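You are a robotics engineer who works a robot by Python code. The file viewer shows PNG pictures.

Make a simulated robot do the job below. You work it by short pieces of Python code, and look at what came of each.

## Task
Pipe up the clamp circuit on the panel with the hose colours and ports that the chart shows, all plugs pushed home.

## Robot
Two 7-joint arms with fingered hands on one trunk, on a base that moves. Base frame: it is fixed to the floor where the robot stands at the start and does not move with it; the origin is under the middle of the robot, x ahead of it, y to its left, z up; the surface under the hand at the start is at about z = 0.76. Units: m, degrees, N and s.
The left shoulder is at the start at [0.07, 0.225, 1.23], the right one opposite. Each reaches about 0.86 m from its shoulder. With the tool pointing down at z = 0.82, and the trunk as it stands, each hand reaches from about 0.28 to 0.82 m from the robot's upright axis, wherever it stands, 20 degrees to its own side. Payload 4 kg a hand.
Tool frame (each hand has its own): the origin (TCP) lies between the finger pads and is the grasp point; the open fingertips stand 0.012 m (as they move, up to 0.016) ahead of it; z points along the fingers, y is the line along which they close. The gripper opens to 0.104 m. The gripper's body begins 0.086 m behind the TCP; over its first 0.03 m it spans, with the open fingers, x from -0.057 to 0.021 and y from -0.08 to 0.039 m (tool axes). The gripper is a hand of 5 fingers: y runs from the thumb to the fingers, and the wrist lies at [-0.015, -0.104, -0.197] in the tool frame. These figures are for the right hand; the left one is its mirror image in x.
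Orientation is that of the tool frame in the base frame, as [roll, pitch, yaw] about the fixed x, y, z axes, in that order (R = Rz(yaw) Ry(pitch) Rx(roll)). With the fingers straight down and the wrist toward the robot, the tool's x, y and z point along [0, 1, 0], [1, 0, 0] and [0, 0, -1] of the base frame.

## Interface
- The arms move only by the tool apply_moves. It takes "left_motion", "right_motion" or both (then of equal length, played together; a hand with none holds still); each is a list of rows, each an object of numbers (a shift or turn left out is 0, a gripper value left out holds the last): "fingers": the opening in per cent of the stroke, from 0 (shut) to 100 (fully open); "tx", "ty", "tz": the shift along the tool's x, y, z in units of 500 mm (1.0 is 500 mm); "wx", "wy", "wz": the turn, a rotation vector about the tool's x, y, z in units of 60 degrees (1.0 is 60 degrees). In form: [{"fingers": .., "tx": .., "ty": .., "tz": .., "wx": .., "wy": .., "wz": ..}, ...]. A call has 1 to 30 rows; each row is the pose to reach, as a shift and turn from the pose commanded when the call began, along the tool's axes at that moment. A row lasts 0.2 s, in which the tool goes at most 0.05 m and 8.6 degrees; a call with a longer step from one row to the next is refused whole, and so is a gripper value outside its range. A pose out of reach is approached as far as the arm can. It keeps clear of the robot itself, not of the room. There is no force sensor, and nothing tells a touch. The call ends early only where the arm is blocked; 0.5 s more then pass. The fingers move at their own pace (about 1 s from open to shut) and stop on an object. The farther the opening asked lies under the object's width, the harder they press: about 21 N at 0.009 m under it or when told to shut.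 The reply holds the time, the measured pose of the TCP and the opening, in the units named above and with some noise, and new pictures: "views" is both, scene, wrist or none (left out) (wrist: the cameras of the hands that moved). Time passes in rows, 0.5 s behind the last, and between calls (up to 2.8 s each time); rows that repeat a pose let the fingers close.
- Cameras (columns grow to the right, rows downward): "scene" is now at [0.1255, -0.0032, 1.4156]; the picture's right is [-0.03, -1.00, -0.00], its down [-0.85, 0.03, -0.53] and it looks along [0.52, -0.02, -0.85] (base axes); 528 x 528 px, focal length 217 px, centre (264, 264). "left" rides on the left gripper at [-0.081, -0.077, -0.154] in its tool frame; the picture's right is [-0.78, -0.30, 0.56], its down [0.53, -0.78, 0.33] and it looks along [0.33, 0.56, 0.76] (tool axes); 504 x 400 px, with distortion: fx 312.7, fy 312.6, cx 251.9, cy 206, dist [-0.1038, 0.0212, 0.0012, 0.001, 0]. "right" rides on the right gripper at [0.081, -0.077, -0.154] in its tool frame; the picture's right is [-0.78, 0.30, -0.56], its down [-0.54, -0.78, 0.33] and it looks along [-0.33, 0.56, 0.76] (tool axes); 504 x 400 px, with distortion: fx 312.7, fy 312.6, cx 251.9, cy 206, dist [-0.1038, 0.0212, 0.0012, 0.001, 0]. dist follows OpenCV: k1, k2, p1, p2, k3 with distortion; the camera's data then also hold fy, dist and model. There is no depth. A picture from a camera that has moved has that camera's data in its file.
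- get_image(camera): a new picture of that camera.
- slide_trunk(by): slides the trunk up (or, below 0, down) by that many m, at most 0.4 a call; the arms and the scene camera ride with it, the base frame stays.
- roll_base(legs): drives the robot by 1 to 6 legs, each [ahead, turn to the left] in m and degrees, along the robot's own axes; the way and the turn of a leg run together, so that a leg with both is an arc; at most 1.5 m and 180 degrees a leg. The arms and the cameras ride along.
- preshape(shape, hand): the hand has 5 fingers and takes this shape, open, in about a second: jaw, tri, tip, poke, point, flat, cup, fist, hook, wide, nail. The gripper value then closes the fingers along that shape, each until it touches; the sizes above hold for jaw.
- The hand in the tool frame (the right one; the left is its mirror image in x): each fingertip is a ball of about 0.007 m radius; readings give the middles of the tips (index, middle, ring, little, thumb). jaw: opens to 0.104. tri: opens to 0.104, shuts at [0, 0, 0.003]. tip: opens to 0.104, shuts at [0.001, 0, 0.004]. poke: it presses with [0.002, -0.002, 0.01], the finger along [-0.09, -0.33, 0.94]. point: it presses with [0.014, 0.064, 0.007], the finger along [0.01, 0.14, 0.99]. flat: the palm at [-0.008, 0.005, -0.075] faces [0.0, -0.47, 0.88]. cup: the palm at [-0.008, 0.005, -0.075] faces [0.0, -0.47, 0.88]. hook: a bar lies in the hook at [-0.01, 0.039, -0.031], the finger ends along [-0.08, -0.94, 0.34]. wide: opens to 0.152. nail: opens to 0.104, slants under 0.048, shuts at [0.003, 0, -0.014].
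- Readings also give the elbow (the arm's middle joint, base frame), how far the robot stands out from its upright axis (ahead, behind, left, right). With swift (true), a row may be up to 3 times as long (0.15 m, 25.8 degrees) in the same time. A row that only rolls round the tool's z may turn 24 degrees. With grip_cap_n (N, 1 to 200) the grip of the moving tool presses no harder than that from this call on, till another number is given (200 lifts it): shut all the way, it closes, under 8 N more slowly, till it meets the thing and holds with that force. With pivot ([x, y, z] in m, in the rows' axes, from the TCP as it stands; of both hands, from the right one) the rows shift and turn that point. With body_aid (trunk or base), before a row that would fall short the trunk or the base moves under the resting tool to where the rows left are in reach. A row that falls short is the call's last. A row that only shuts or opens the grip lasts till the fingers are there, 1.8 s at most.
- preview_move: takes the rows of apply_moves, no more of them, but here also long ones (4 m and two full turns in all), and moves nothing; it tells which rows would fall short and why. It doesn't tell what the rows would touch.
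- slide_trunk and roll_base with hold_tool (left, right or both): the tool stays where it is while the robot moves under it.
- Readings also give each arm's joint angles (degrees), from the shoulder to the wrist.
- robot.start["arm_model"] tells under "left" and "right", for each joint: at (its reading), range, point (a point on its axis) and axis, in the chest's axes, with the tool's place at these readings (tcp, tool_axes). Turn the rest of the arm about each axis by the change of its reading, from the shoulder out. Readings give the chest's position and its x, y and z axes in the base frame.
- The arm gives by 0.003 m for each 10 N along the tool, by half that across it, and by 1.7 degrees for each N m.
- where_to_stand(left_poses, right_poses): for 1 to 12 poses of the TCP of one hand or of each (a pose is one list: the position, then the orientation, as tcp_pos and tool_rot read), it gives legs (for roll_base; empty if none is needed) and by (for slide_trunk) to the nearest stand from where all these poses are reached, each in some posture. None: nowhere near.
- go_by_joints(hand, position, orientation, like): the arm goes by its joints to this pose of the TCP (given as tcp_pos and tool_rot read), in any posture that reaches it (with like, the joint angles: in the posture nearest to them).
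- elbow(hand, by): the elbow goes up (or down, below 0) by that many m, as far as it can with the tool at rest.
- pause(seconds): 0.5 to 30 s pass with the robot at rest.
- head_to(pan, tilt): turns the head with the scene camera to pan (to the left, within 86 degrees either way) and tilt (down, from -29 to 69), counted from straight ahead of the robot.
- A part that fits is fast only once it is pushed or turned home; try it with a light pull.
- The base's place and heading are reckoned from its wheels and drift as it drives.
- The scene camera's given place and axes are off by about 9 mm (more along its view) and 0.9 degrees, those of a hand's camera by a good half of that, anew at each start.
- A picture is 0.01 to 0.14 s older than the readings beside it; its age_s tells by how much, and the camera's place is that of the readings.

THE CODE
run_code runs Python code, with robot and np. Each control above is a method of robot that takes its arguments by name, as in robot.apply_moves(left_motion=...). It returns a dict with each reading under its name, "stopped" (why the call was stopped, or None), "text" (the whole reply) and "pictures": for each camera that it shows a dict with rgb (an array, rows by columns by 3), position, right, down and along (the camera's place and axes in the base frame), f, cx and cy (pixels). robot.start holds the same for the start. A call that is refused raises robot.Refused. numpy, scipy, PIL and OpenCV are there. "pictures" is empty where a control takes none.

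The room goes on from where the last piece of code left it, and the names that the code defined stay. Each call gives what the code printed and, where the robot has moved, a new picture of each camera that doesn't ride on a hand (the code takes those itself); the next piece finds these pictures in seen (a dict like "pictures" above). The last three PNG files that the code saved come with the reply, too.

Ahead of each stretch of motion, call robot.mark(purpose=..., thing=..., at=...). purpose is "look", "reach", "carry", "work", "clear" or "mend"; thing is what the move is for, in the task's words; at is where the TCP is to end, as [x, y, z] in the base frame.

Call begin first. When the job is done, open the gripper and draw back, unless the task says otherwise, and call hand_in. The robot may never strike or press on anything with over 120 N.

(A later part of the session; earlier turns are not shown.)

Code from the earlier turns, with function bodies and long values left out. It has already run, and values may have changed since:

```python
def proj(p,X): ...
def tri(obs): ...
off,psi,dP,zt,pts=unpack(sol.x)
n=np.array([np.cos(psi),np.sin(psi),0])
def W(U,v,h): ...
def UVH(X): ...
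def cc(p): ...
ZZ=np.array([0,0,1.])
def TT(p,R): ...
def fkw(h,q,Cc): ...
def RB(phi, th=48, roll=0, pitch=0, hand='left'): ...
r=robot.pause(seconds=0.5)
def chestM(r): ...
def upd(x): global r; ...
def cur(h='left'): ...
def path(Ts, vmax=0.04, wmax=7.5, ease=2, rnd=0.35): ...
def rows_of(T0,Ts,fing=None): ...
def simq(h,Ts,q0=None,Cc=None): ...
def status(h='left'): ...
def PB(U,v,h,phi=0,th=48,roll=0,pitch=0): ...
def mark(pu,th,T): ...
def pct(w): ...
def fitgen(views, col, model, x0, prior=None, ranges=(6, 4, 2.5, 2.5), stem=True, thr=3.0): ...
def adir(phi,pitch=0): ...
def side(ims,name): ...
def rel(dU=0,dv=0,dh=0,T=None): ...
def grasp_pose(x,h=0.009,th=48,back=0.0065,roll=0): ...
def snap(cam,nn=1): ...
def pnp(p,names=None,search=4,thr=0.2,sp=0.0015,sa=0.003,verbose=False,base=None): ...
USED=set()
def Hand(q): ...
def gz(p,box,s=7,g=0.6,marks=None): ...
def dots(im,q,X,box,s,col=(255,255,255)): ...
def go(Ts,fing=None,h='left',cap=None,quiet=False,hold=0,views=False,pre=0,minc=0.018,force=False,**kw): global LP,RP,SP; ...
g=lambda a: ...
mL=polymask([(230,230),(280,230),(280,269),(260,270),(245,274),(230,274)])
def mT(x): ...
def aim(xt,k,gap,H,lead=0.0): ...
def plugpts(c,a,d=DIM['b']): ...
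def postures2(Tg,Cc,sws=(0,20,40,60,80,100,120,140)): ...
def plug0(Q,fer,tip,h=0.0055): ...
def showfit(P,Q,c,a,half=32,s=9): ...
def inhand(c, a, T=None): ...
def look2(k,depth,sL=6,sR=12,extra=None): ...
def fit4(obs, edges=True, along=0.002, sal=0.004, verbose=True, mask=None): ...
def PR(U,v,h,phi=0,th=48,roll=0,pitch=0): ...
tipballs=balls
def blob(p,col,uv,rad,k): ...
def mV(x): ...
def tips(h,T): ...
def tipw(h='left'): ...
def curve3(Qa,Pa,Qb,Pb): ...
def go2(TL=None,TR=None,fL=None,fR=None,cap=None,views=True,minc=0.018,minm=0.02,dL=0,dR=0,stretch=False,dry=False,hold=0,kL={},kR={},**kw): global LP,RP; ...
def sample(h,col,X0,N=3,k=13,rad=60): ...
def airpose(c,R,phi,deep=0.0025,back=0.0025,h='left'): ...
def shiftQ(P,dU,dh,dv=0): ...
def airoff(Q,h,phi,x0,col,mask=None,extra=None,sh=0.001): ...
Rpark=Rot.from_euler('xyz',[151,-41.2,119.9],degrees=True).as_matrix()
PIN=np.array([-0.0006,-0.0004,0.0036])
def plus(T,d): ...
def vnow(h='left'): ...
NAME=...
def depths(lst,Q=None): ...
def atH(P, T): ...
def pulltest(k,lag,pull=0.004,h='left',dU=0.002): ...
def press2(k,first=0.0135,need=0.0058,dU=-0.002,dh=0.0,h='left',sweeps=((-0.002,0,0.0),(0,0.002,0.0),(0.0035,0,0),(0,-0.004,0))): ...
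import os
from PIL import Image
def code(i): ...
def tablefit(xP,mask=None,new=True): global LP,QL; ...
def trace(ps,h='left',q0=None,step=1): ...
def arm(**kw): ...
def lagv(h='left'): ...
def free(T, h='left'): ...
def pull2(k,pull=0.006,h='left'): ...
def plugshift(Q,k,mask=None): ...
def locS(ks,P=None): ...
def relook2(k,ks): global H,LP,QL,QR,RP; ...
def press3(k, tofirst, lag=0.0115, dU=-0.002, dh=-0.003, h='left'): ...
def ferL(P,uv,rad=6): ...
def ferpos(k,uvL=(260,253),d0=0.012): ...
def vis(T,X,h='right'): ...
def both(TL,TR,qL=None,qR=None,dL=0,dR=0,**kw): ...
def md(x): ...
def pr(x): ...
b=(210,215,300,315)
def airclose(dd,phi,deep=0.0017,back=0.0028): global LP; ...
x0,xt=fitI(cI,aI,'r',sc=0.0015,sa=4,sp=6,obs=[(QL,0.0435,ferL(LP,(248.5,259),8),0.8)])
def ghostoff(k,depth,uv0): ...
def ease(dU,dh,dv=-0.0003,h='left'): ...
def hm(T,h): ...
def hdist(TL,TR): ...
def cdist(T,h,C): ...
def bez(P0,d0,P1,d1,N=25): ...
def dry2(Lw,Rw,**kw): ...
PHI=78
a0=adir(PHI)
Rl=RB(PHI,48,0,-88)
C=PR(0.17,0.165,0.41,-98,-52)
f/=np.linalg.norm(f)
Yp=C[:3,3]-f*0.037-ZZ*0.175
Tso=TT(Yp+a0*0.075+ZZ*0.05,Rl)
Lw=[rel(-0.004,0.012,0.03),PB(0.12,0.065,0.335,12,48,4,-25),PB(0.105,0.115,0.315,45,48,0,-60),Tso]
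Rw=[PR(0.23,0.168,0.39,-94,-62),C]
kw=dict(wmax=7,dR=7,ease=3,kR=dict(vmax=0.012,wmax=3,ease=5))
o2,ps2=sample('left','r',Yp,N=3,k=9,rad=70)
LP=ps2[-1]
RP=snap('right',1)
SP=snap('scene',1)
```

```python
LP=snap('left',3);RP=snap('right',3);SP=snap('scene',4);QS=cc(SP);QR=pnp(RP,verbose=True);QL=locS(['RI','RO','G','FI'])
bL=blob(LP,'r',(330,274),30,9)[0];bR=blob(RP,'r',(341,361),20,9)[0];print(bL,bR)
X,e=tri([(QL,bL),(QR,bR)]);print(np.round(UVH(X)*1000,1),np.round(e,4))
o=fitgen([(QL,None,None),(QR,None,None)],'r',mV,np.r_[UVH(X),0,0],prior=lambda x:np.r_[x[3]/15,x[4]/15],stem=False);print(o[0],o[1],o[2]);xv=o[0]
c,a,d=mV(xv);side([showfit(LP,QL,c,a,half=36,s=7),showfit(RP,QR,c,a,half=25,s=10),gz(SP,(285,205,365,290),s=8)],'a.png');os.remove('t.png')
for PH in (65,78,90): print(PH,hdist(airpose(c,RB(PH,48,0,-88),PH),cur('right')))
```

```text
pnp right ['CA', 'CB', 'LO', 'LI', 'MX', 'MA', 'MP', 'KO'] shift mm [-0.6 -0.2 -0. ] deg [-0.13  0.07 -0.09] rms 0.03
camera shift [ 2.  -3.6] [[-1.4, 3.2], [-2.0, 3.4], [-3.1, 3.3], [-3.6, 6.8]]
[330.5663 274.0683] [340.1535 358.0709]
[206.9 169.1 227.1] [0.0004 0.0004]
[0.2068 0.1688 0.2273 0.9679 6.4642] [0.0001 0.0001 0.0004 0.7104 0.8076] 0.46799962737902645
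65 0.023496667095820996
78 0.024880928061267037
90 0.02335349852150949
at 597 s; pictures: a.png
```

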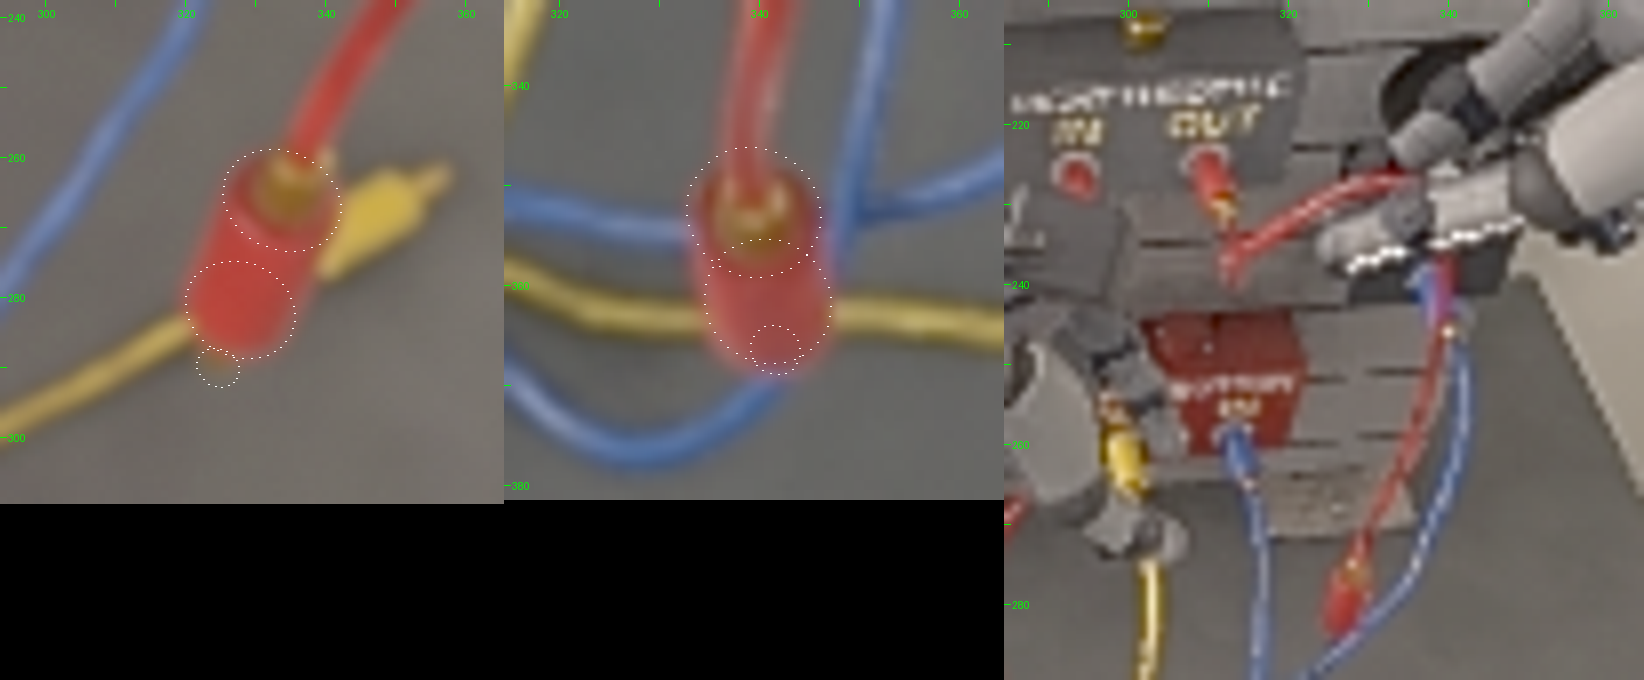

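```python
pL=np.array([(345,180),(377,218),(392,187),(440,158),(490,115),(540,70),(600,28),(650,8)])/1.5
pS=[(311.7,230),(313,237.5),(314,235),(320,232.5),(325,229.5),(330,227),(335,226.7)]
cv=curve3(QL,pL,QS,pS);print(cv)
hose=bez(pts['RO']-n*0.035,-n*0.08,cur('right')[:3,3]+ZZ*0.012,np.array(f)*0.045-ZZ*0.01)
print(np.round(UVH(hose[::4])*1000));print(proj(QL,hose[::4]).round()*1.5)
```

```text
[[array([179.,  48., 300.])], [], [array([149., 133., 367.]), array([153., 127., 361.])], [array([134., 166., 402.]), array([138., 162., 398.])], [array([127., 182., 421.]), array([133., 176., 417.])], [array([124., 190., 431.]), array([155., 165., 414.])], [array([121., 196., 438.]), array([151., 176., 426.]), array([186., 152., 413.])], [array([119., 200., 441.]), array([126., 197., 439.]), array([136., 191., 436.]), array([141., 188., 434.])]]
[[186.  35. 287.]
 [182.  72. 296.]
 [171. 103. 320.]
 [160. 128. 351.]
 [152. 146. 382.]
 [153. 159. 408.]
 [167. 165. 422.]]
[[345.  183. ]
 [372.  213. ]
 [390.  222. ]
 [408.  208.5]
 [438.  163.5]
 [501.   87. ]
 [603.   19.5]]
at 597 s; pictures: none, as the robot has not moved
```

```python
PHI=84;a0=adir(PHI);Rl=RB(PHI,48,0,-89)
Xm=W(*xv[:3]);H=Hand(shiftQ(LP,0.0018,-0.002));dcor=cur()[:3,3]-H[:3,3]
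Tg=airpose(Xm+dcor,Rl,PHI,deep=0.0012,back=0.003);Lw=[plus(Tg,a0*0.03+ZZ*0.008),Tg]
print([(int(1000*cdist(T,'left',hose)),int(1000*hdist(T,cur('right')))) for T in path([cur()]+Lw,vmax=0.018)])
go2([free(T) for T in Lw],None,vmax=0.018,minm=0.0)
LP=snap('left',2);QL=locS(['RO','G','FI']);H=Hand(QL);RP=snap('right',2);QR=pnp(RP);print(r['time'])
o=fitgen([(QL,None,None),(QR,None,None)],'r',mV,xv,prior=lambda x:np.r_[x[3]/15,x[4]/15],stem=False);print(o[0],o[2])
c,a,dd=airoff(QL,'left',PHI,xv,'r')
side([dots(gz(LP,b,s=6),QL,np.vstack([plugpts(c,a),tipballs(QL,tips('left',H))]),b,6),showfit(RP,QR,c,a,half=40,s=7)],'a.png')
side([Image.fromarray(g(LP['rgb'])).resize((756,600)),Image.fromarray(g(RP['rgb'])).resize((756,600))],'b.png')
```

```text
[(35, 75), (33, 71), (34, 60), (33, 50), (30, 42), (27, 35), (26, 30), (26, 29)]
t 599.5 left UVH [204.  167.2 233.8] q [ 58  19 -86 107  14 -63 118] sw 69 clr [ 5.9 16. ] grip 0.0313 hs 0.537 
   err [ 0.1 -0.8 -0.1] tipw 42.9
camera shift [ 0.9 -1.4] [[-0.9, 1.4]]
599.5
[0.2072 0.1695 0.2269 0.3067 5.8622] 0.23137200373808767
fit [0.2071 0.1696 0.2269 0.5563 4.6839] rms 0.16 deep -0.0 right -1.5 ahead 3.1
at 600 s; pictures: scene, a.png, b.png
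```

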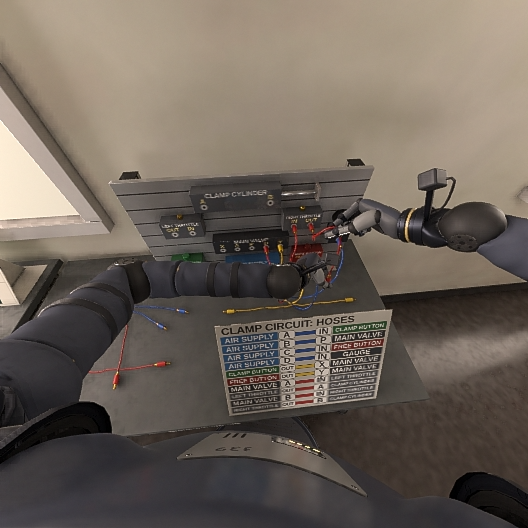

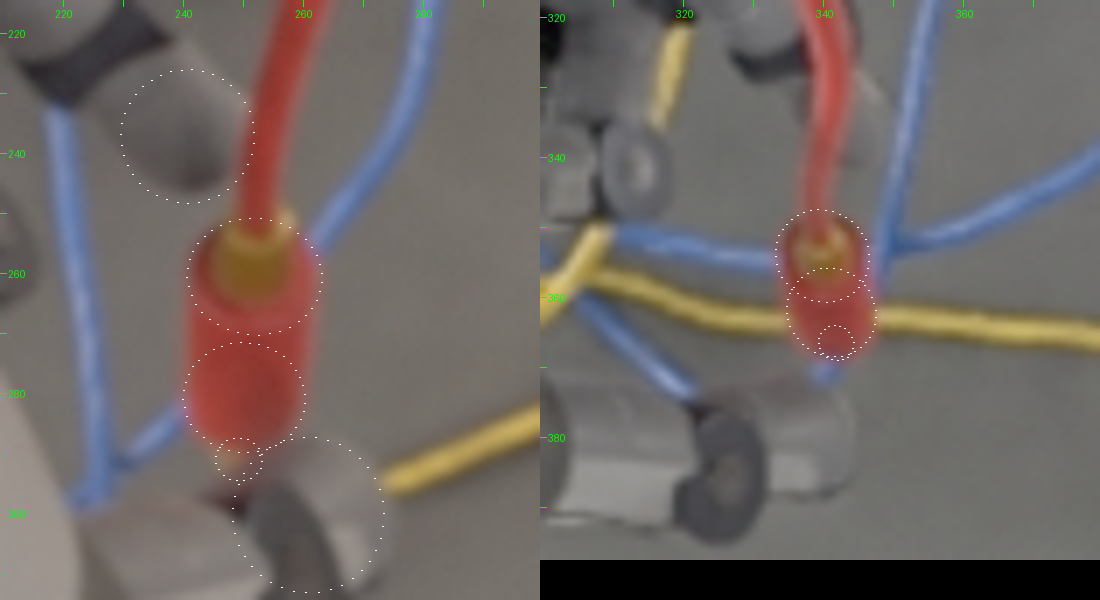

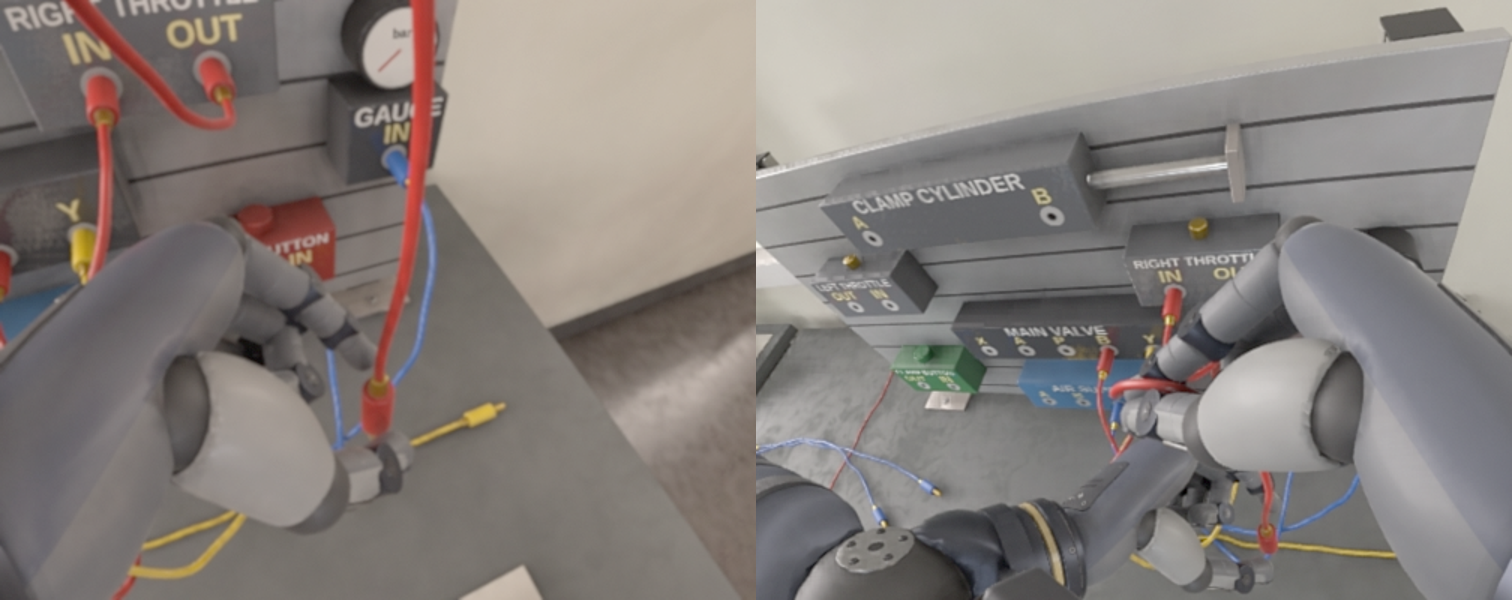

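```python
airclose(dd,PHI,deep=0.0010);t_grip=r['time']
QL=locS(['RO','G','FI']);H=Hand(QL)
c,a,dd=airoff(QL,'left',PHI,xv,'r',mask=mL)
cI=H[:3,:3].T@(c-H[:3,3]);aI=H[:3,:3].T@a;print(cI,aI)
dots(gz(LP,b,s=7),QL,np.vstack([plugpts(c,a),tipballs(QL,tips('left',H))]),b,7).save('a.png');os.remove('t.png')
L1=[PB(0.175,0.14,0.27,55,48,0,-62)];R1=[PR(0.275,0.15,0.375,-92,-48)]
sL,sR=dry2(L1,R1,stretch=True,wmax=6,ease=2,vmax=0.025)
L2=[PB(0.11,0.09,0.34,22,48,3,-30),PB(0.0595,0.054,0.382,-3,48,5,-4)];R2=[TT(W(0.35,0.16,0.335),Rpark)]
a_,b_=both(L1+L2,R1+R2,sL[-1][0],sR[-1][0],wmax=7);print(vis(R2[0],pts['CB']),UVH(atH(dict(RP),R2[0])['position']))
```

```text
shift [-0.8 -0.8 -0.3]
t 602.0 left UVH [204.3 169.2 231.8] q [ 58  19 -86 107  14 -63 118] sw 69 clr [ 5.9 16. ] grip 0.0125 hs 0.537 
24.2 [-0.001   0.011   0.0025 -0.0002 -0.0132  0.0022]
camera shift [ 1.4 -2.1] [[-1.1, 1.6], [-2.3, 3.9]]
fit [ 0.2065  0.1701  0.2271 -1.3591  5.3256] rms 0.11 deep 2.0 right -1.3 ahead 2.3
[ 0.003  -0.0017  0.0041] [ 0.6615 -0.0968  0.7437]
L n 9 ok True margin [ 89  42  54  38 114  52  56] clr [ 6.3 10.8] sw [70, 72, 75, 78, 80, 83, 85, 87, 87] 87 q [ 81  19 -93 100  50 -58  75] dqmax 6
R n 9 ok True margin [88 78 62 23 50 79 99] clr [16.8 15.3] sw [87, 88, 88, 88, 88, 88, 88, 88, 88] 88 q [ 76  69 -80 105 114 -36  25] dqmax 8
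mutual 0.044 at 0/9 end 0.078
hand gap [32, 36, 44, 56, 61, 65, 68, 72, 75]
L n 14 ok True margin [ 69  42  42  28 108  57  99] clr [14.6  8.1] sw [88, 91, 95, 98, 100, 100, 101] 101 q [ 101   40 -105  116   41  -38   12] dqmax 5
R n 14 ok True margin [ 96  78  68  40  14  58 130] clr [15.5 15.3] sw [88, 87, 85, 84, 84, 84, 84] 84 q [ 56  65 -63  80 150 -57 -42] dqmax 15
mutual [ 8 10 12 14 16 18 20 21 22 23 24 25 26 27]
chord [14, 15, 16, 18, 20, 22, 24, 25, 26, 27, 28, 30, 30, 31]
[167.  93.] [0.4386 0.2696 0.4605]
at 602 s; pictures: scene, a.png
```

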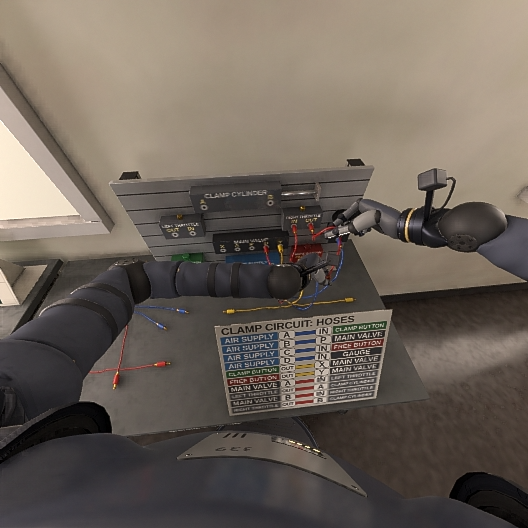

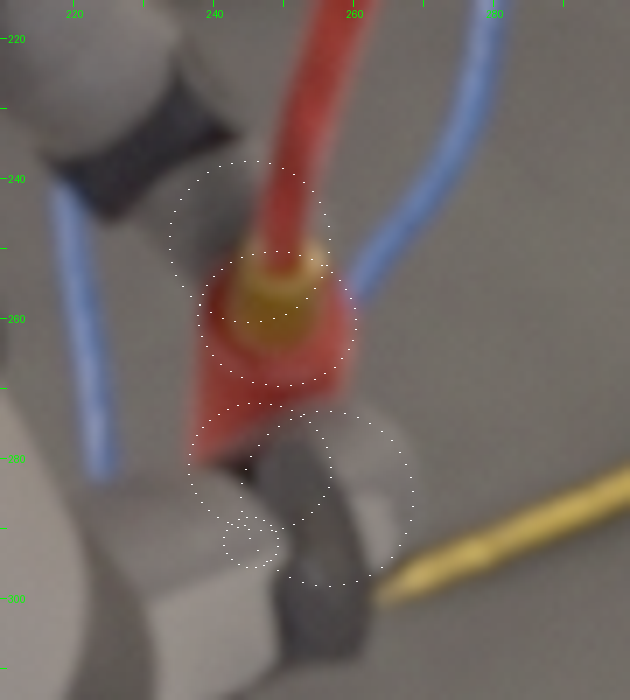

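```python
mark('carry','red hose plug to CLAMP CYLINDER B',L2[-1])
go2([free(T) for T in L1],[free(T,'right') for T in R1],stretch=True,wmax=6,ease=2,vmax=0.025,views=False)
T0=cur('right');ps=[T0]*2+path([T0,rel(0.03,0,0.005,T0),free(R2[0],'right')],vmax=0.02,wmax=6)
upd(arm(right_motion=rows_of(T0,ps,pct(0.05)),grip_cap_n=20,views='wrist'));status('right');RP=dict(r['pictures']['right'],cam='right',t=r['time']);LP=snap('left',1);print(tipw(),r['time']-t_grip)
side([Image.fromarray(g(LP['rgb'])).resize((756,600)),Image.fromarray(g(RP['rgb'])).resize((756,600))],'a.png')
```

```text
t 604.4 left UVH [175.2 138.7 269.6] q [ 80  19 -93 100  50 -58  75] sw 87 clr [14.2 10.8] grip 0.0103 hs 0.536 
   err [ 0.3 -1.3  0.7] tipw 23.8
t 604.4 right UVH [273.2 148.1 374.5] q [ 76  69 -80 106 113 -36  26] sw 88 clr [16.9 15.3] grip 0.0 hs 0.536 
   err [-0.4  0.1  0.8] tipw 9.8
t 608.3 right UVH [348.9 160.2 334.8] q [ 54  64 -61  81 149 -56 -42] sw 84 clr [15.6 51.9] grip 0.0496 hs 0.536 
22.1 6.2999999999999545
at 609 s; pictures: scene, a.png
```

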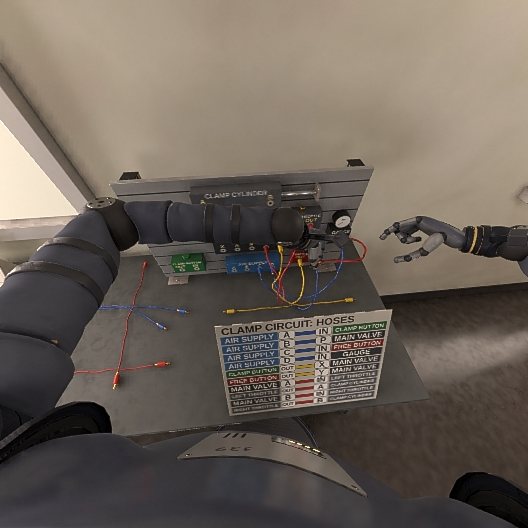

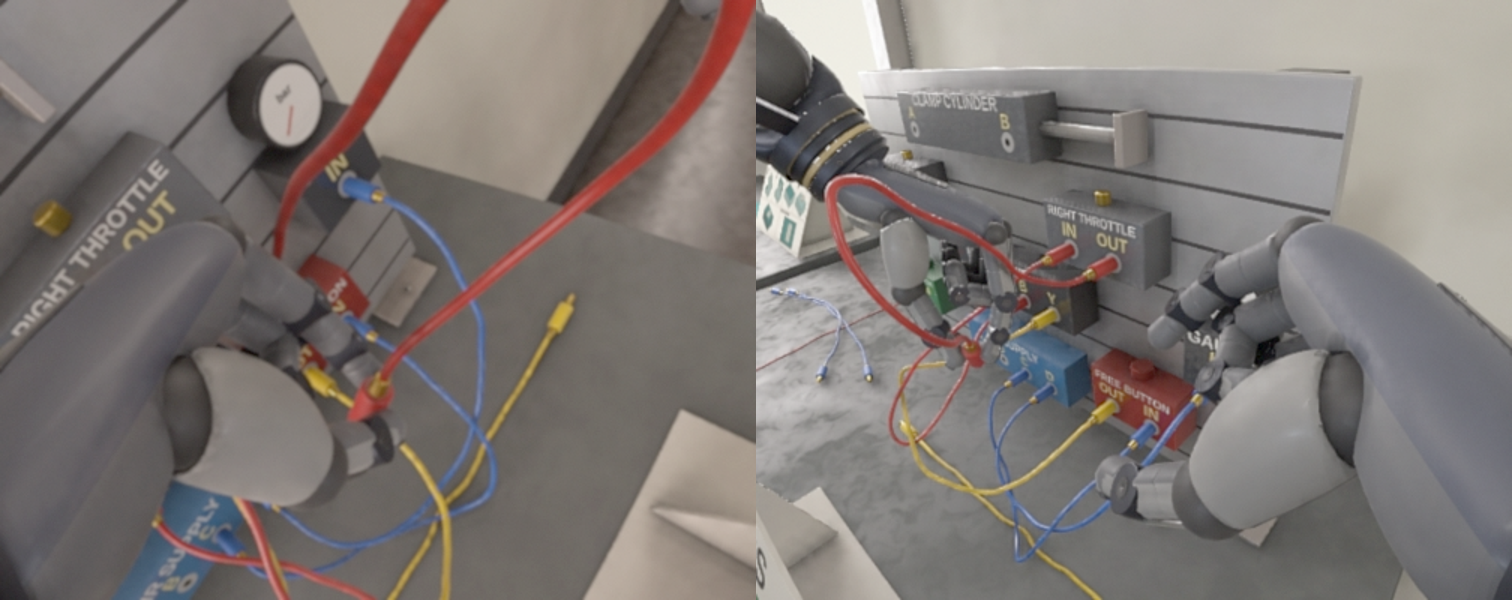

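```python
go([free(T) for T in L2],views=True,wmax=7,vmax=0.03,cap=5)
relook2('CB',['RI','RO']);print(r['time']-t_grip)
side(look2('CB',-0.02),'a.png')
side([Image.fromarray(g(LP['rgb'])).resize((756,600)),Image.fromarray(g(RP['rgb'])).resize((756,600))],'b.png')
```

```text
t 615.6 left UVH [ 60.7  53.6 382.3] q [ 101   40 -105  116   42  -39   11] sw 101 clr [16.3  8.1] grip 0.0115 hs 0.535 
   err [0.6 1.  0.6] tips [ -1.3  10.6   3.9   0.3 -11.5   3.8]
hand [ 61.6  53.5 382.6] pinch [ 61.6  51.2 379.4] ['MP'] tipw 22.1 lag [-1.4  0.3 -0.6]
13.600000000000023
at 616 s; pictures: scene, a.png, b.png
```

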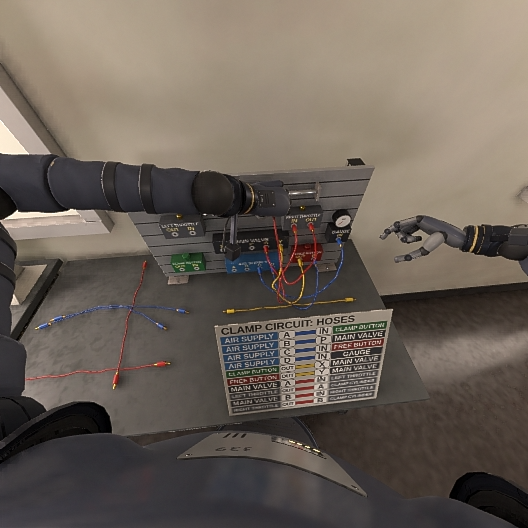

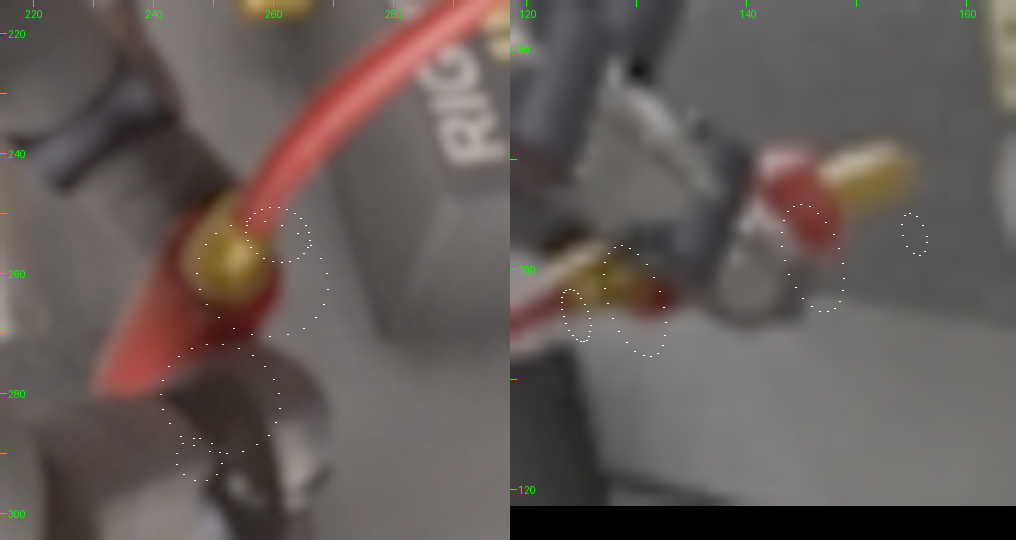

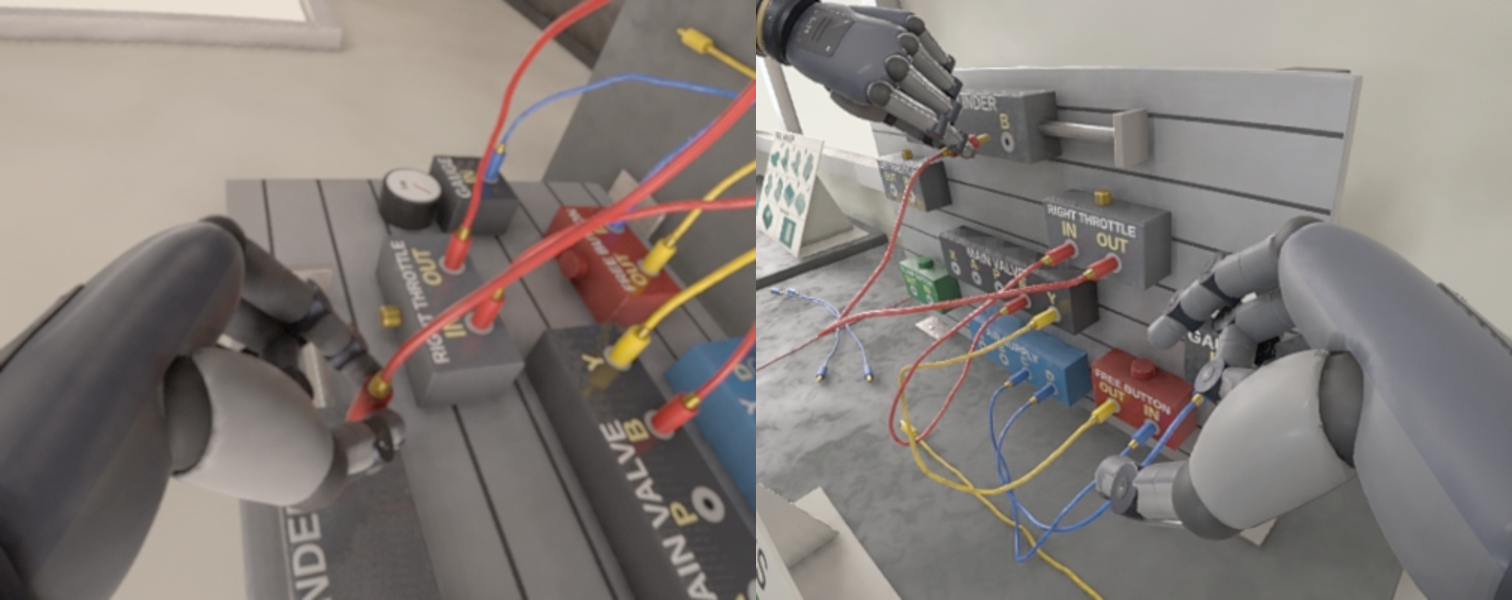

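```python
def fitaim(k,uvL,uvR,stR,along=0.003,gap=0.0035,do=True,ks=()):
    global xt
    fL=ferL(LP,uvL,8);obs=[(QL,0.0435,fL,0.8)]
    if uvR is not None: obs.append((QR,0.0435,uvR,0.6))
    if stR is not None: obs.append((QR,0.0065,stR,0.4))
    xm,xe=fit4(obs,along=along);xt=(xm+xe)/2;c,a,d=mT(xt);print('inhand',inhand(c,a,H),'port',np.round(UVH(pts[k])*1000,1));side(look2(k,-0.022,extra=plugpts(c,a)),'b.png')
    if do and abs(xt[3])<14 and abs(xt[4])<20 and np.abs(xm-xe)[:3].max()<0.003:
        go([aim(xt,k,gap,H)],views=True,vmax=0.008,wmax=4,minc=0.012,cap=5)
        relook2(k,ks);ghostoff(k,-gap,fL);side(look2(k,-gap),'a.png');print(r['time']-t_grip)
fitaim('CB',(253,257),(126.5,100.8),(151,91.8),ks=['RI','RO','MB'])
```

```text
points [ 62.4  20.  385.7] [-2.4  6.2] [ 0.5 -0.3  0.2 -0.5  0.1  0.2 -0.3  1.4  0.4  0.1  0.9]
edges  [ 62.   20.2 385. ] [-1.4  5.7] [ 0.9 -1.4  0.3 -0.1 -0.2  1.4 -0.1  1.3  0.3 -0.4  0.8]
inhand [ 4.2 -0.4  3.2] port [ 60.2   0.  377. ]
t 617.9 left UVH [ 59.7  36.4 377.6] q [ 103   39 -107  110   52  -36    8] sw 103 clr [18.1  5.7] grip 0.0115 hs 0.540 
   err [-0.1 -0.7  0.1] tips [ -1.3  10.6   3.9   0.3 -11.5   3.8]
hand [ 60.6  36.9 377.8] pinch [ 60.4  34.9 374.4] ['MP'] tipw 22.1 lag [-1.4  1.  -0.7]
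ferrule off dU -0.5 dh 0.4 at depth -3.5 [252.4 257.5]
15.899999999999977
at 618 s; pictures: scene, b.png, a.png
```

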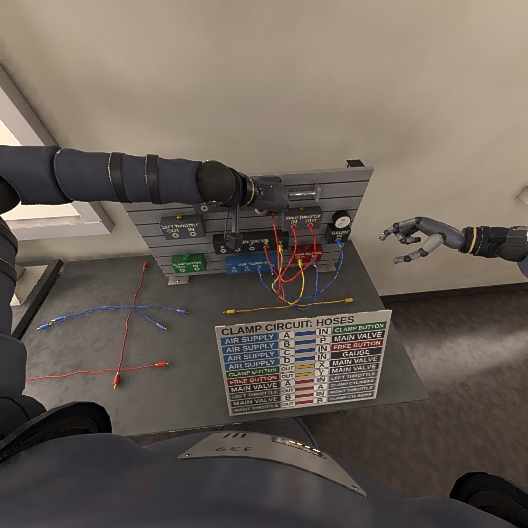

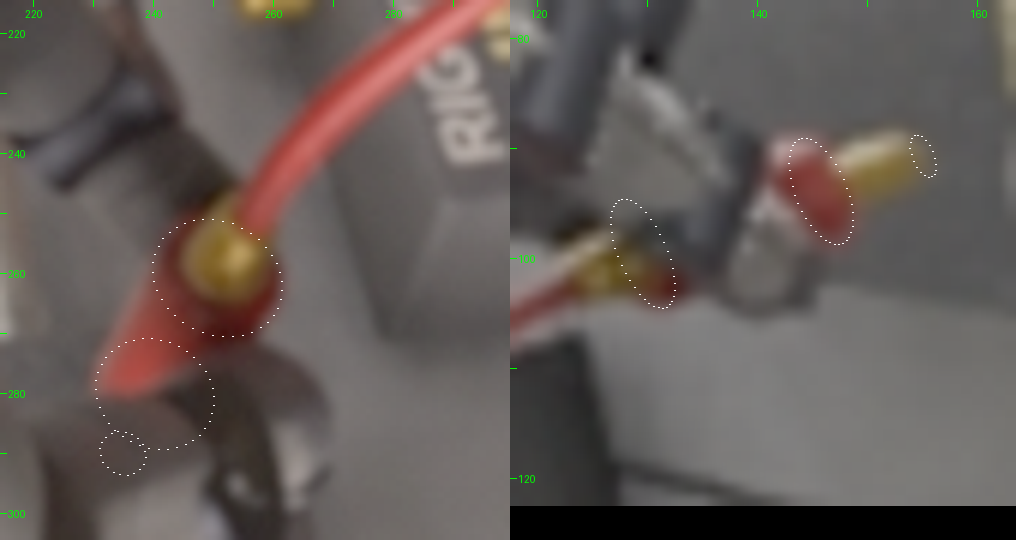

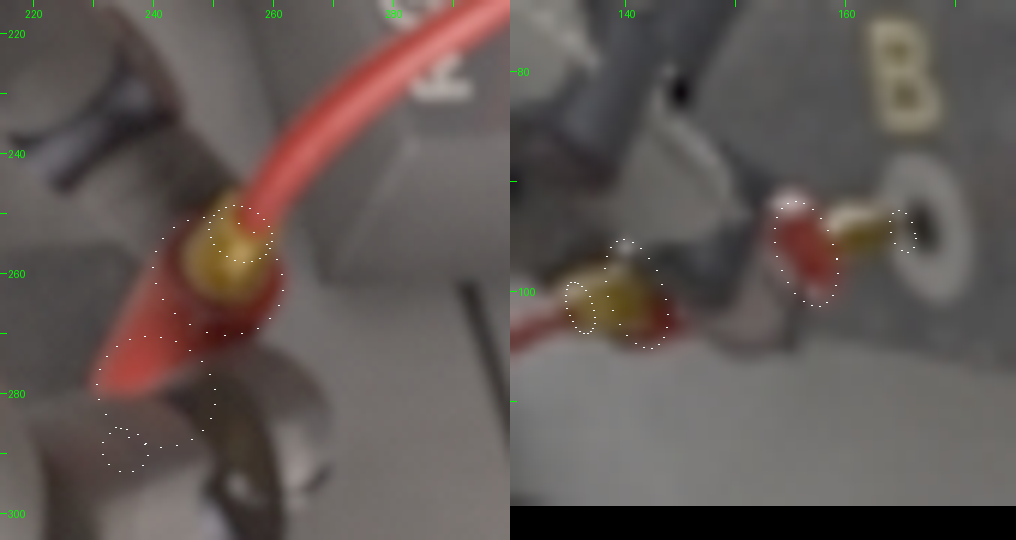

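```python
def feed(k,dU=0,dh=0,d=0.0112,ks=(),uv=(253,257)):
    mark('work','push the plug into '+NAME[k],rel(0,-0.018,0))
    go([rel(dU,-d,dh)],views=True,vmax=0.004,cap=5)
    relook2(k,ks);o=ghostoff(k,0.0055,uv);side(look2(k,0.0055),'a.png');return o
o=feed('CB',0.0002,-0.0004,ks=['RI','RO','MB'])
```

```text
t 619.6 left UVH [ 60.4  27.4 377.3] q [ 103   38 -107  108   54  -34    6] sw 104 clr [18.4  4.7] grip 0.0114 hs 0.539 
   err [0.5 2.2 0.1] tips [ -1.3  10.6   3.9  -0.7 -12.4   2.8]
hand [ 61.4  28.1 378.6] pinch [ 60.8  26.8 375.3] ['MP'] tipw 23.0 lag [-1.9 -1.2 -0.9]
ferrule off dU 1.0 dh 1.0 at depth 5.5 [252.4 256.7]
at 620 s; pictures: scene, a.png
```

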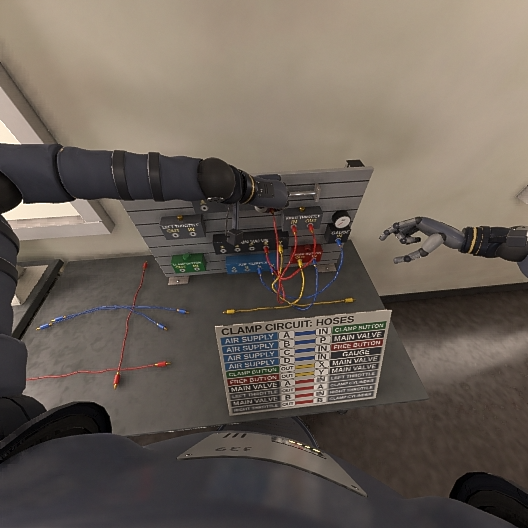

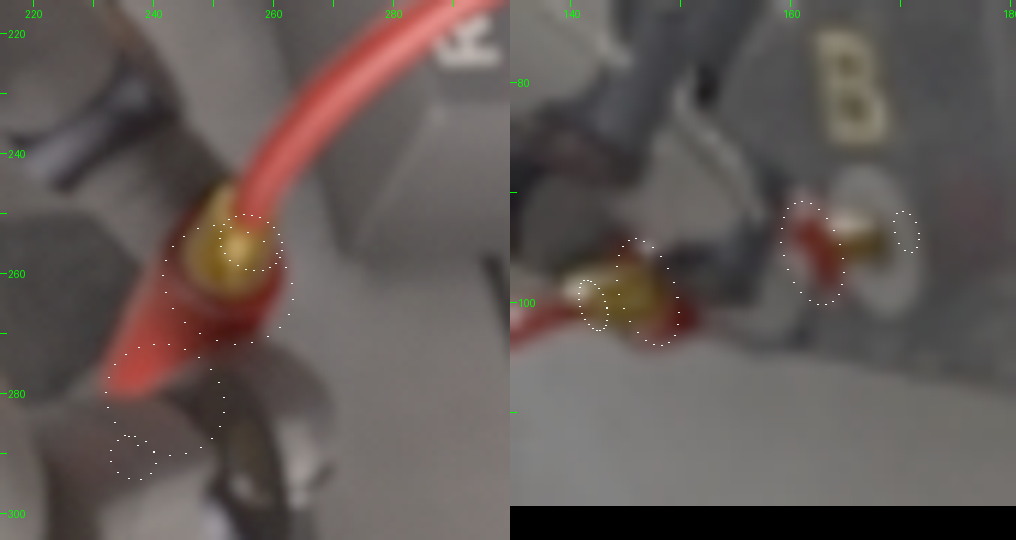

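```python
press3('CB',0.0043,lag=0.011,dU=-0.0038,dh=-0.0012)
relook2('CB',['RI','RO','MB']);ghostoff('CB',0.0093,(252,255));ferpos('CB',(252,255));side(look2('CB',0.0128),'a.png')
```

```text
adv 10.7 lag [-4.3 -7.2 -2.7] at [ 59.1  16.7 377.9] tips [ -2.5  10.4   2.8  -1.1 -11.1   2. ]
hand [ 59.8  16.6 378.1] pinch [ 59.7  16.5 375.1] ['MP'] tipw 21.5 lag [-4.3 -7.2 -2.7]
ferrule off dU -4.3 dh 3.2 at depth 9.3 [253.2 255.1]
ferrule dU -0.6 dh 0.3 depth 15.5 [253.2 255.1] [151.2  98.4] [0.1 0.1]
at 621 s; pictures: scene, a.png
```

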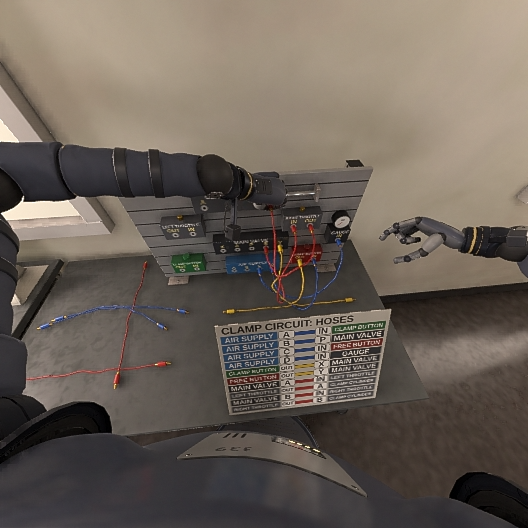

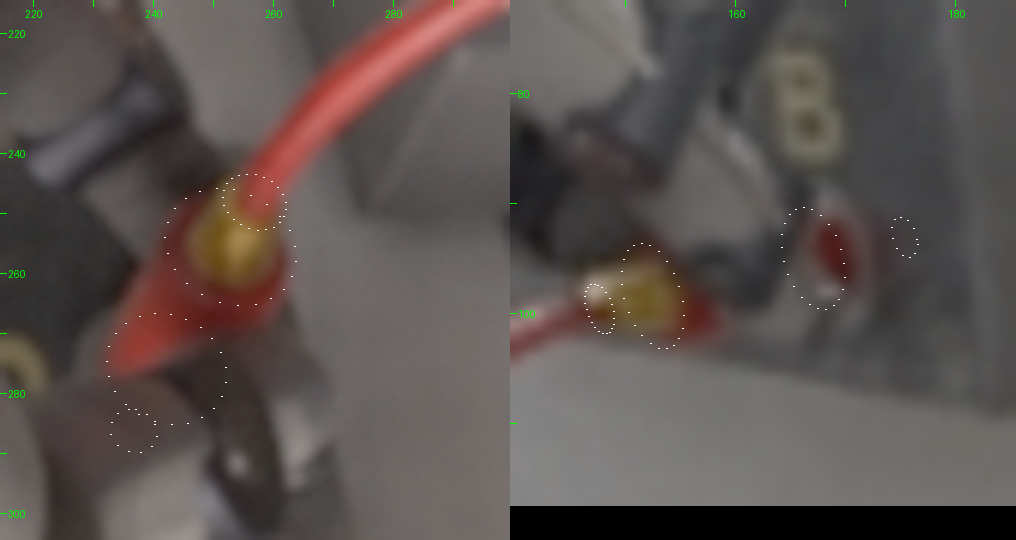

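```python
pull2('CB',0.007);relook2('CB',['RI','RO','MB']);ferpos('CB',(252,257));USED.add('CB')
SP=snap('scene',8);QS=cc(SP)
gz(SP,(0,250,250,400),s=7).save('a.png');os.remove('t.png')
Cc=chestM(r)
for nm,x in (('b3R',(-0.34,0.165,228)),('b2R',(-0.28,0.083,265)),('r3R',(-0.32,0.285,268)),('b3L',(-0.76,0.125,108)),('r4N',(-0.445,0.318,183))):
    print(nm,postures2(grasp_pose(x,h=0.007),Cc,sws=(60,80,100,120,140,160)))
```

```text
came back 3.5 lag [-0.5  3.5 -0.6] tips [ -1.5  10.7   3.9   0.7 -13.1   3.2]
hand [ 59.9  19.7 377.4] pinch [ 59.   17.8 374.3] ['MP'] tipw 23.8 lag [-0.5  3.5 -0.6]
ferrule dU -1.0 dh 0.2 depth 14.9 [251.1 258.4] [148.4  97.6] [0.2 0.2]
b3R []
b2R []
r3R [(60, [-4, 38, 1, 66, 78, -114, 159], 1, [23.3, 40.8]), (60, [-4, 38, 1, 66, -102, 114, -21], 1, [23.3, 40.8]), (80, [-2, 49, -18, 66, 95, -102, 160], 12, [23.3, 40.2]), (80, [-2, 49, -18, 66, -85, 102, -20], 13, [23.3, 40.2]), (100, [7, 58, -42, 66, 111, -91, 157], 15, [23.3, 38.8]), (100, [7, 58, -42, 66, -69, 91, -23], 24, [23.3, 38.8]), (120, [25, 64, -75, 66, 128, -82, 152], 20, [23.3, 36.3]), (120, [25, 64, -75, 66, -52, 82, -28], 33, [23.3, 36.3]), (140, [49, 63, -113, 66, 147, -74, 143], 17, [23.3, 33.6]), (140, [49, 63, -113, 66, -33, 74, -37], 34, [23.3, 33.6]), (160, [65, 56, -144, 66, -13, 70, -48], 3, [23.3, 27.5])]
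b3L [(60, [6, 44, 6, 36, -23, -29, 29], 34, [28.9, 37.3]), (60, [6, 44, 6, 36, 157, 29, -151], 7, [28.9, 37.3]), (80, [7, 50, -14, 36, -15, -31, 41], 34, [30.0, 37.8]), (100, [11, 55, -36, 36, -6, -32, 53], 34, [30.7, 37.0]), (120, [20, 59, -62, 36, 3, -32, 65], 34, [31.0, 36.8]), (140, [32, 61, -92, 36, 12, -32, 77], 34, [30.9, 35.4]), (160, [43, 59, -121, 36, 20, -30, 89], 26, [30.5, 32.5]), (160, [43, 59, -121, 36, -160, 30, -91], 4, [30.5, 32.5])]
r4N [(100, [21, 56, -64, 77, 55, -107, 114], 8, [25.2, 9.8]), (100, [21, 56, -64, 77, -125, 107, -66], 8, [25.2, 9.8]), (120, [43, 58, -99, 77, 71, -96, 120], 19, [25.3, 9.8]), (120, [43, 58, -99, 77, -109, 96, -60], 19, [25.3, 9.8]), (140, [63, 53, -131, 77, 87, -84, 122], 16, [25.0, 9.8]), (140, [63, 53, -131, 77, -93, 84, -58], 16, [25.0, 9.8])]
at 623 s; pictures: scene, a.png
```

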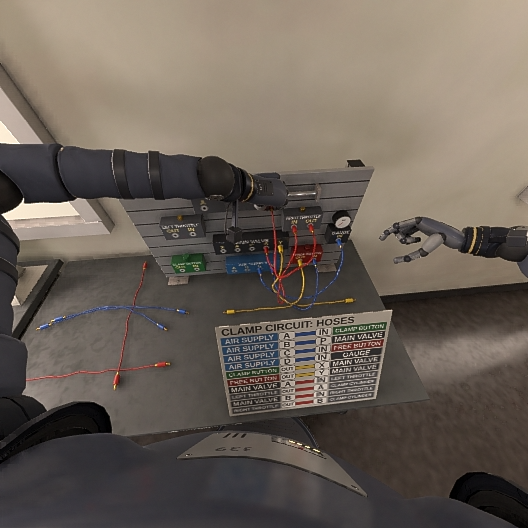

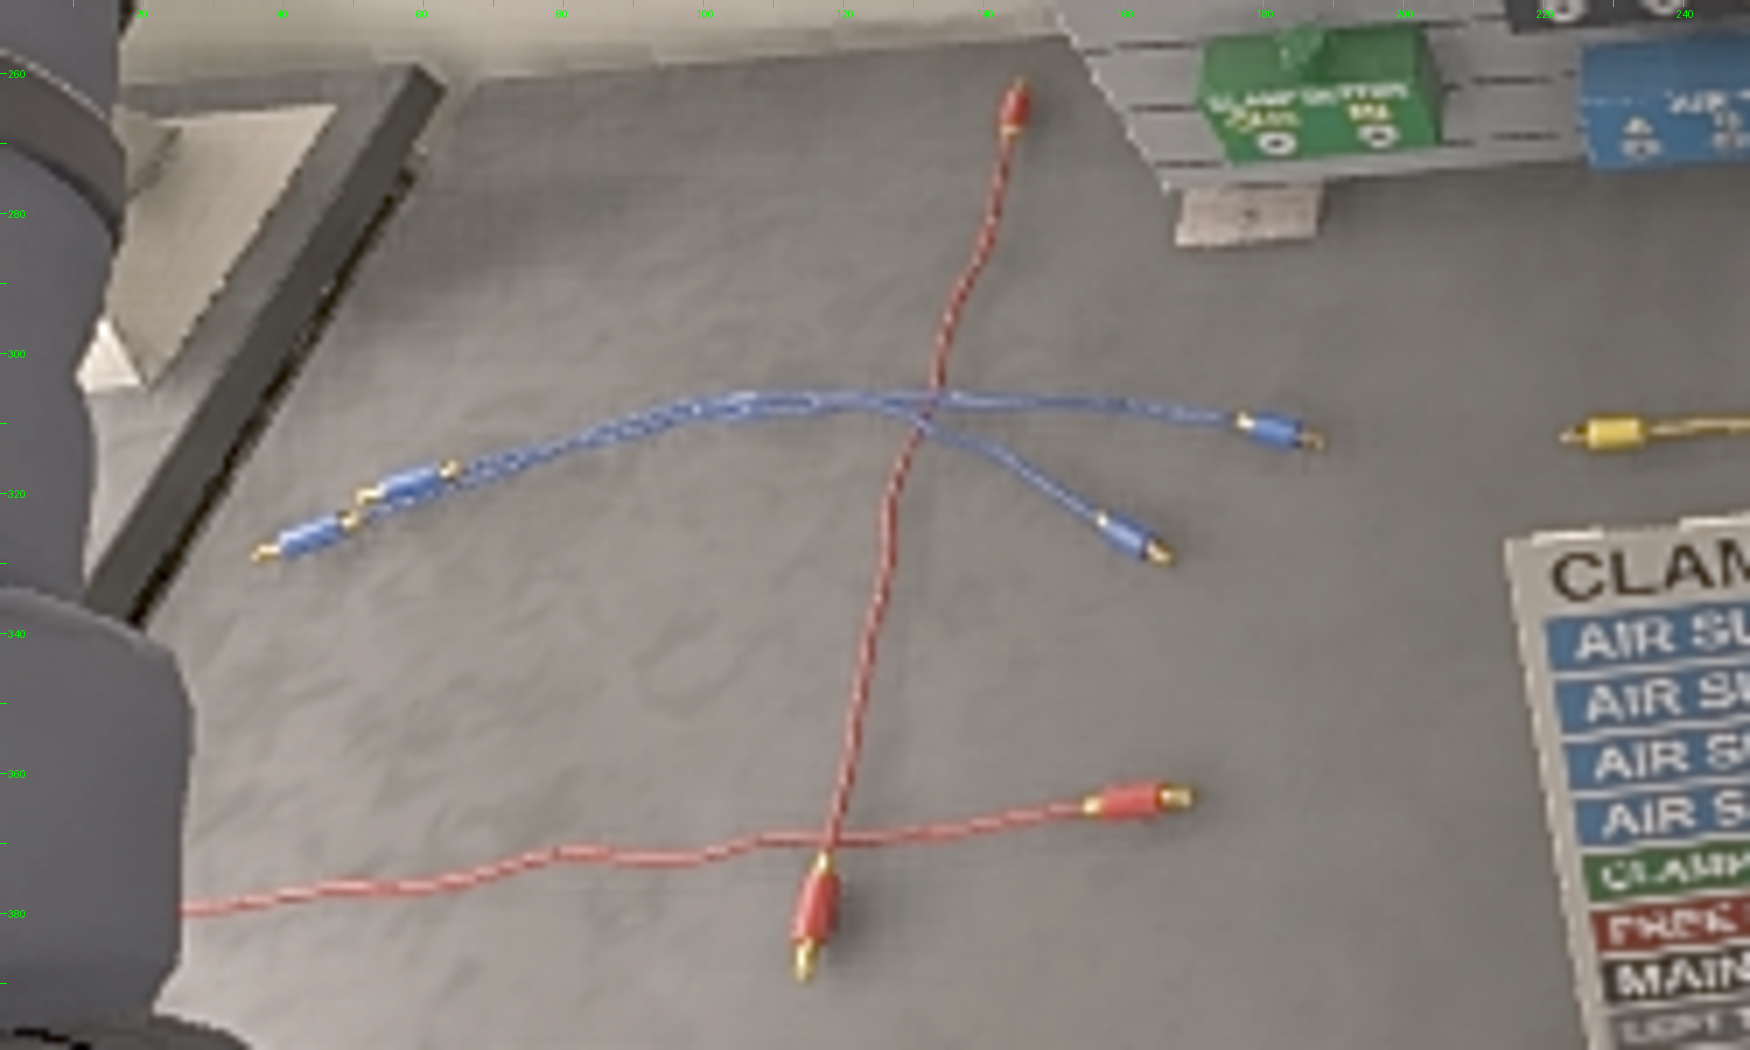

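```python
COL='y'
xP,L_=plug0(QS,(235.5,311.3),(223,312));print(xP,L_)
def gpose(x,th,h=0.0055,back=0.002):
    R_=RB(x[2],th);return TT(W(x[0],x[1],h)-adir(x[2])*back-R_@PIN,R_)
TH=-15;Tg=gpose([-0.099,0.124,88],TH);Th=rel(0,0,0.045,Tg)
way=[rel(-0.004,0.014,0.03),PB(-0.09,0.07,0.39,5,45),PB(-0.19,0.09,0.27,35,22),PB(-0.16,0.11,0.13,72,-4),Th]
s=trace(path([cur()]+way+[Tg],vmax=0.045,wmax=8),step=2);q0=s[-1][0]
drag=[rel(-0.01,0.003,0.025,Tg),PB(-0.19,0.165,0.04,105,TH),PB(-0.28,0.225,0.04,105,-5),PB(-0.45,0.225,0.04,92,10),PB(-0.68,0.22,0.035,90,25),PB(-0.74,0.22,0.012,90,28)]
s=trace(path([Tg]+drag,vmax=0.03,wmax=6),q0=q0,step=3)
```

```text
[-0.0964  0.1266 87.6036] 0.04603005850244057
0 [ 53  27 391] True [ 105   40 -107  109   56  -35    4] [19.6 17.2] 103
2 [-14  51 400] True [ 108   51 -108  121   52  -40    5] [19.  20.3] 101
4 [-97  71 376] True [ 107   65 -111  131   46  -44    6] [17.2 10.2] 99
6 [-144   81  325] True [ 102   70 -113  131   43  -46   16] [15.3 10.2] 99
8 [-181   89  274] True [  97   73 -114  128   42  -46   27] [13.4  9.8] 100
10 [-180   97  224] True [  89   70 -114  125   34  -46   47] [10.   9.7] 103
12 [-169  104  174] True [  79   67 -112  121   27  -46   67] [7.1 9.8] 104
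14 [-150  112  121] True [  69   62 -109  115   19  -46   88] [ 5.  10.4] 104
16 [-106  122   53] True [  55   51 -104  106    5  -49  111] [ 4.3 11.9] 99
18 [-98 124   9] True [  49   47 -103   99    0  -46  117] [ 6.2 12.2] 98
0 [-103  125   17] True [  50   48 -103  101    0  -47  117] [ 5.6 12.4] 99
3 [-170  156   38] True [  45   58 -101  112   -3  -57  126] [ 3.  16.3] 102
6 [-245  202   40] True [  42   68 -103  118   -7  -62  128] [ 4.5 20.9] 113
9 [-329  225   40] True [  41   77 -107  119  -11  -57  123] [10.4 22.8] 130
12 [-418  225   40] True [  41   85 -108  113  -15  -45  116] [18.  27.7] 141
15 [-507  224   39] True [  40   90 -109  104  -22  -37  117] [ 25.6 100. ] 149
18 [-596  222   37] True [  39   91 -111   92  -31  -30  124] [ 33.3 100. ] 155
21 [-684  220   31] True [  37   87 -113   76  -46  -26  141] [ 33.4 100. ] 162
24 [-740  220   12] True [  31   80 -115   58  -61  -25  162] [ 33.4 100. ] 171
at 623 s; pictures: none, as the robot has not moved
```

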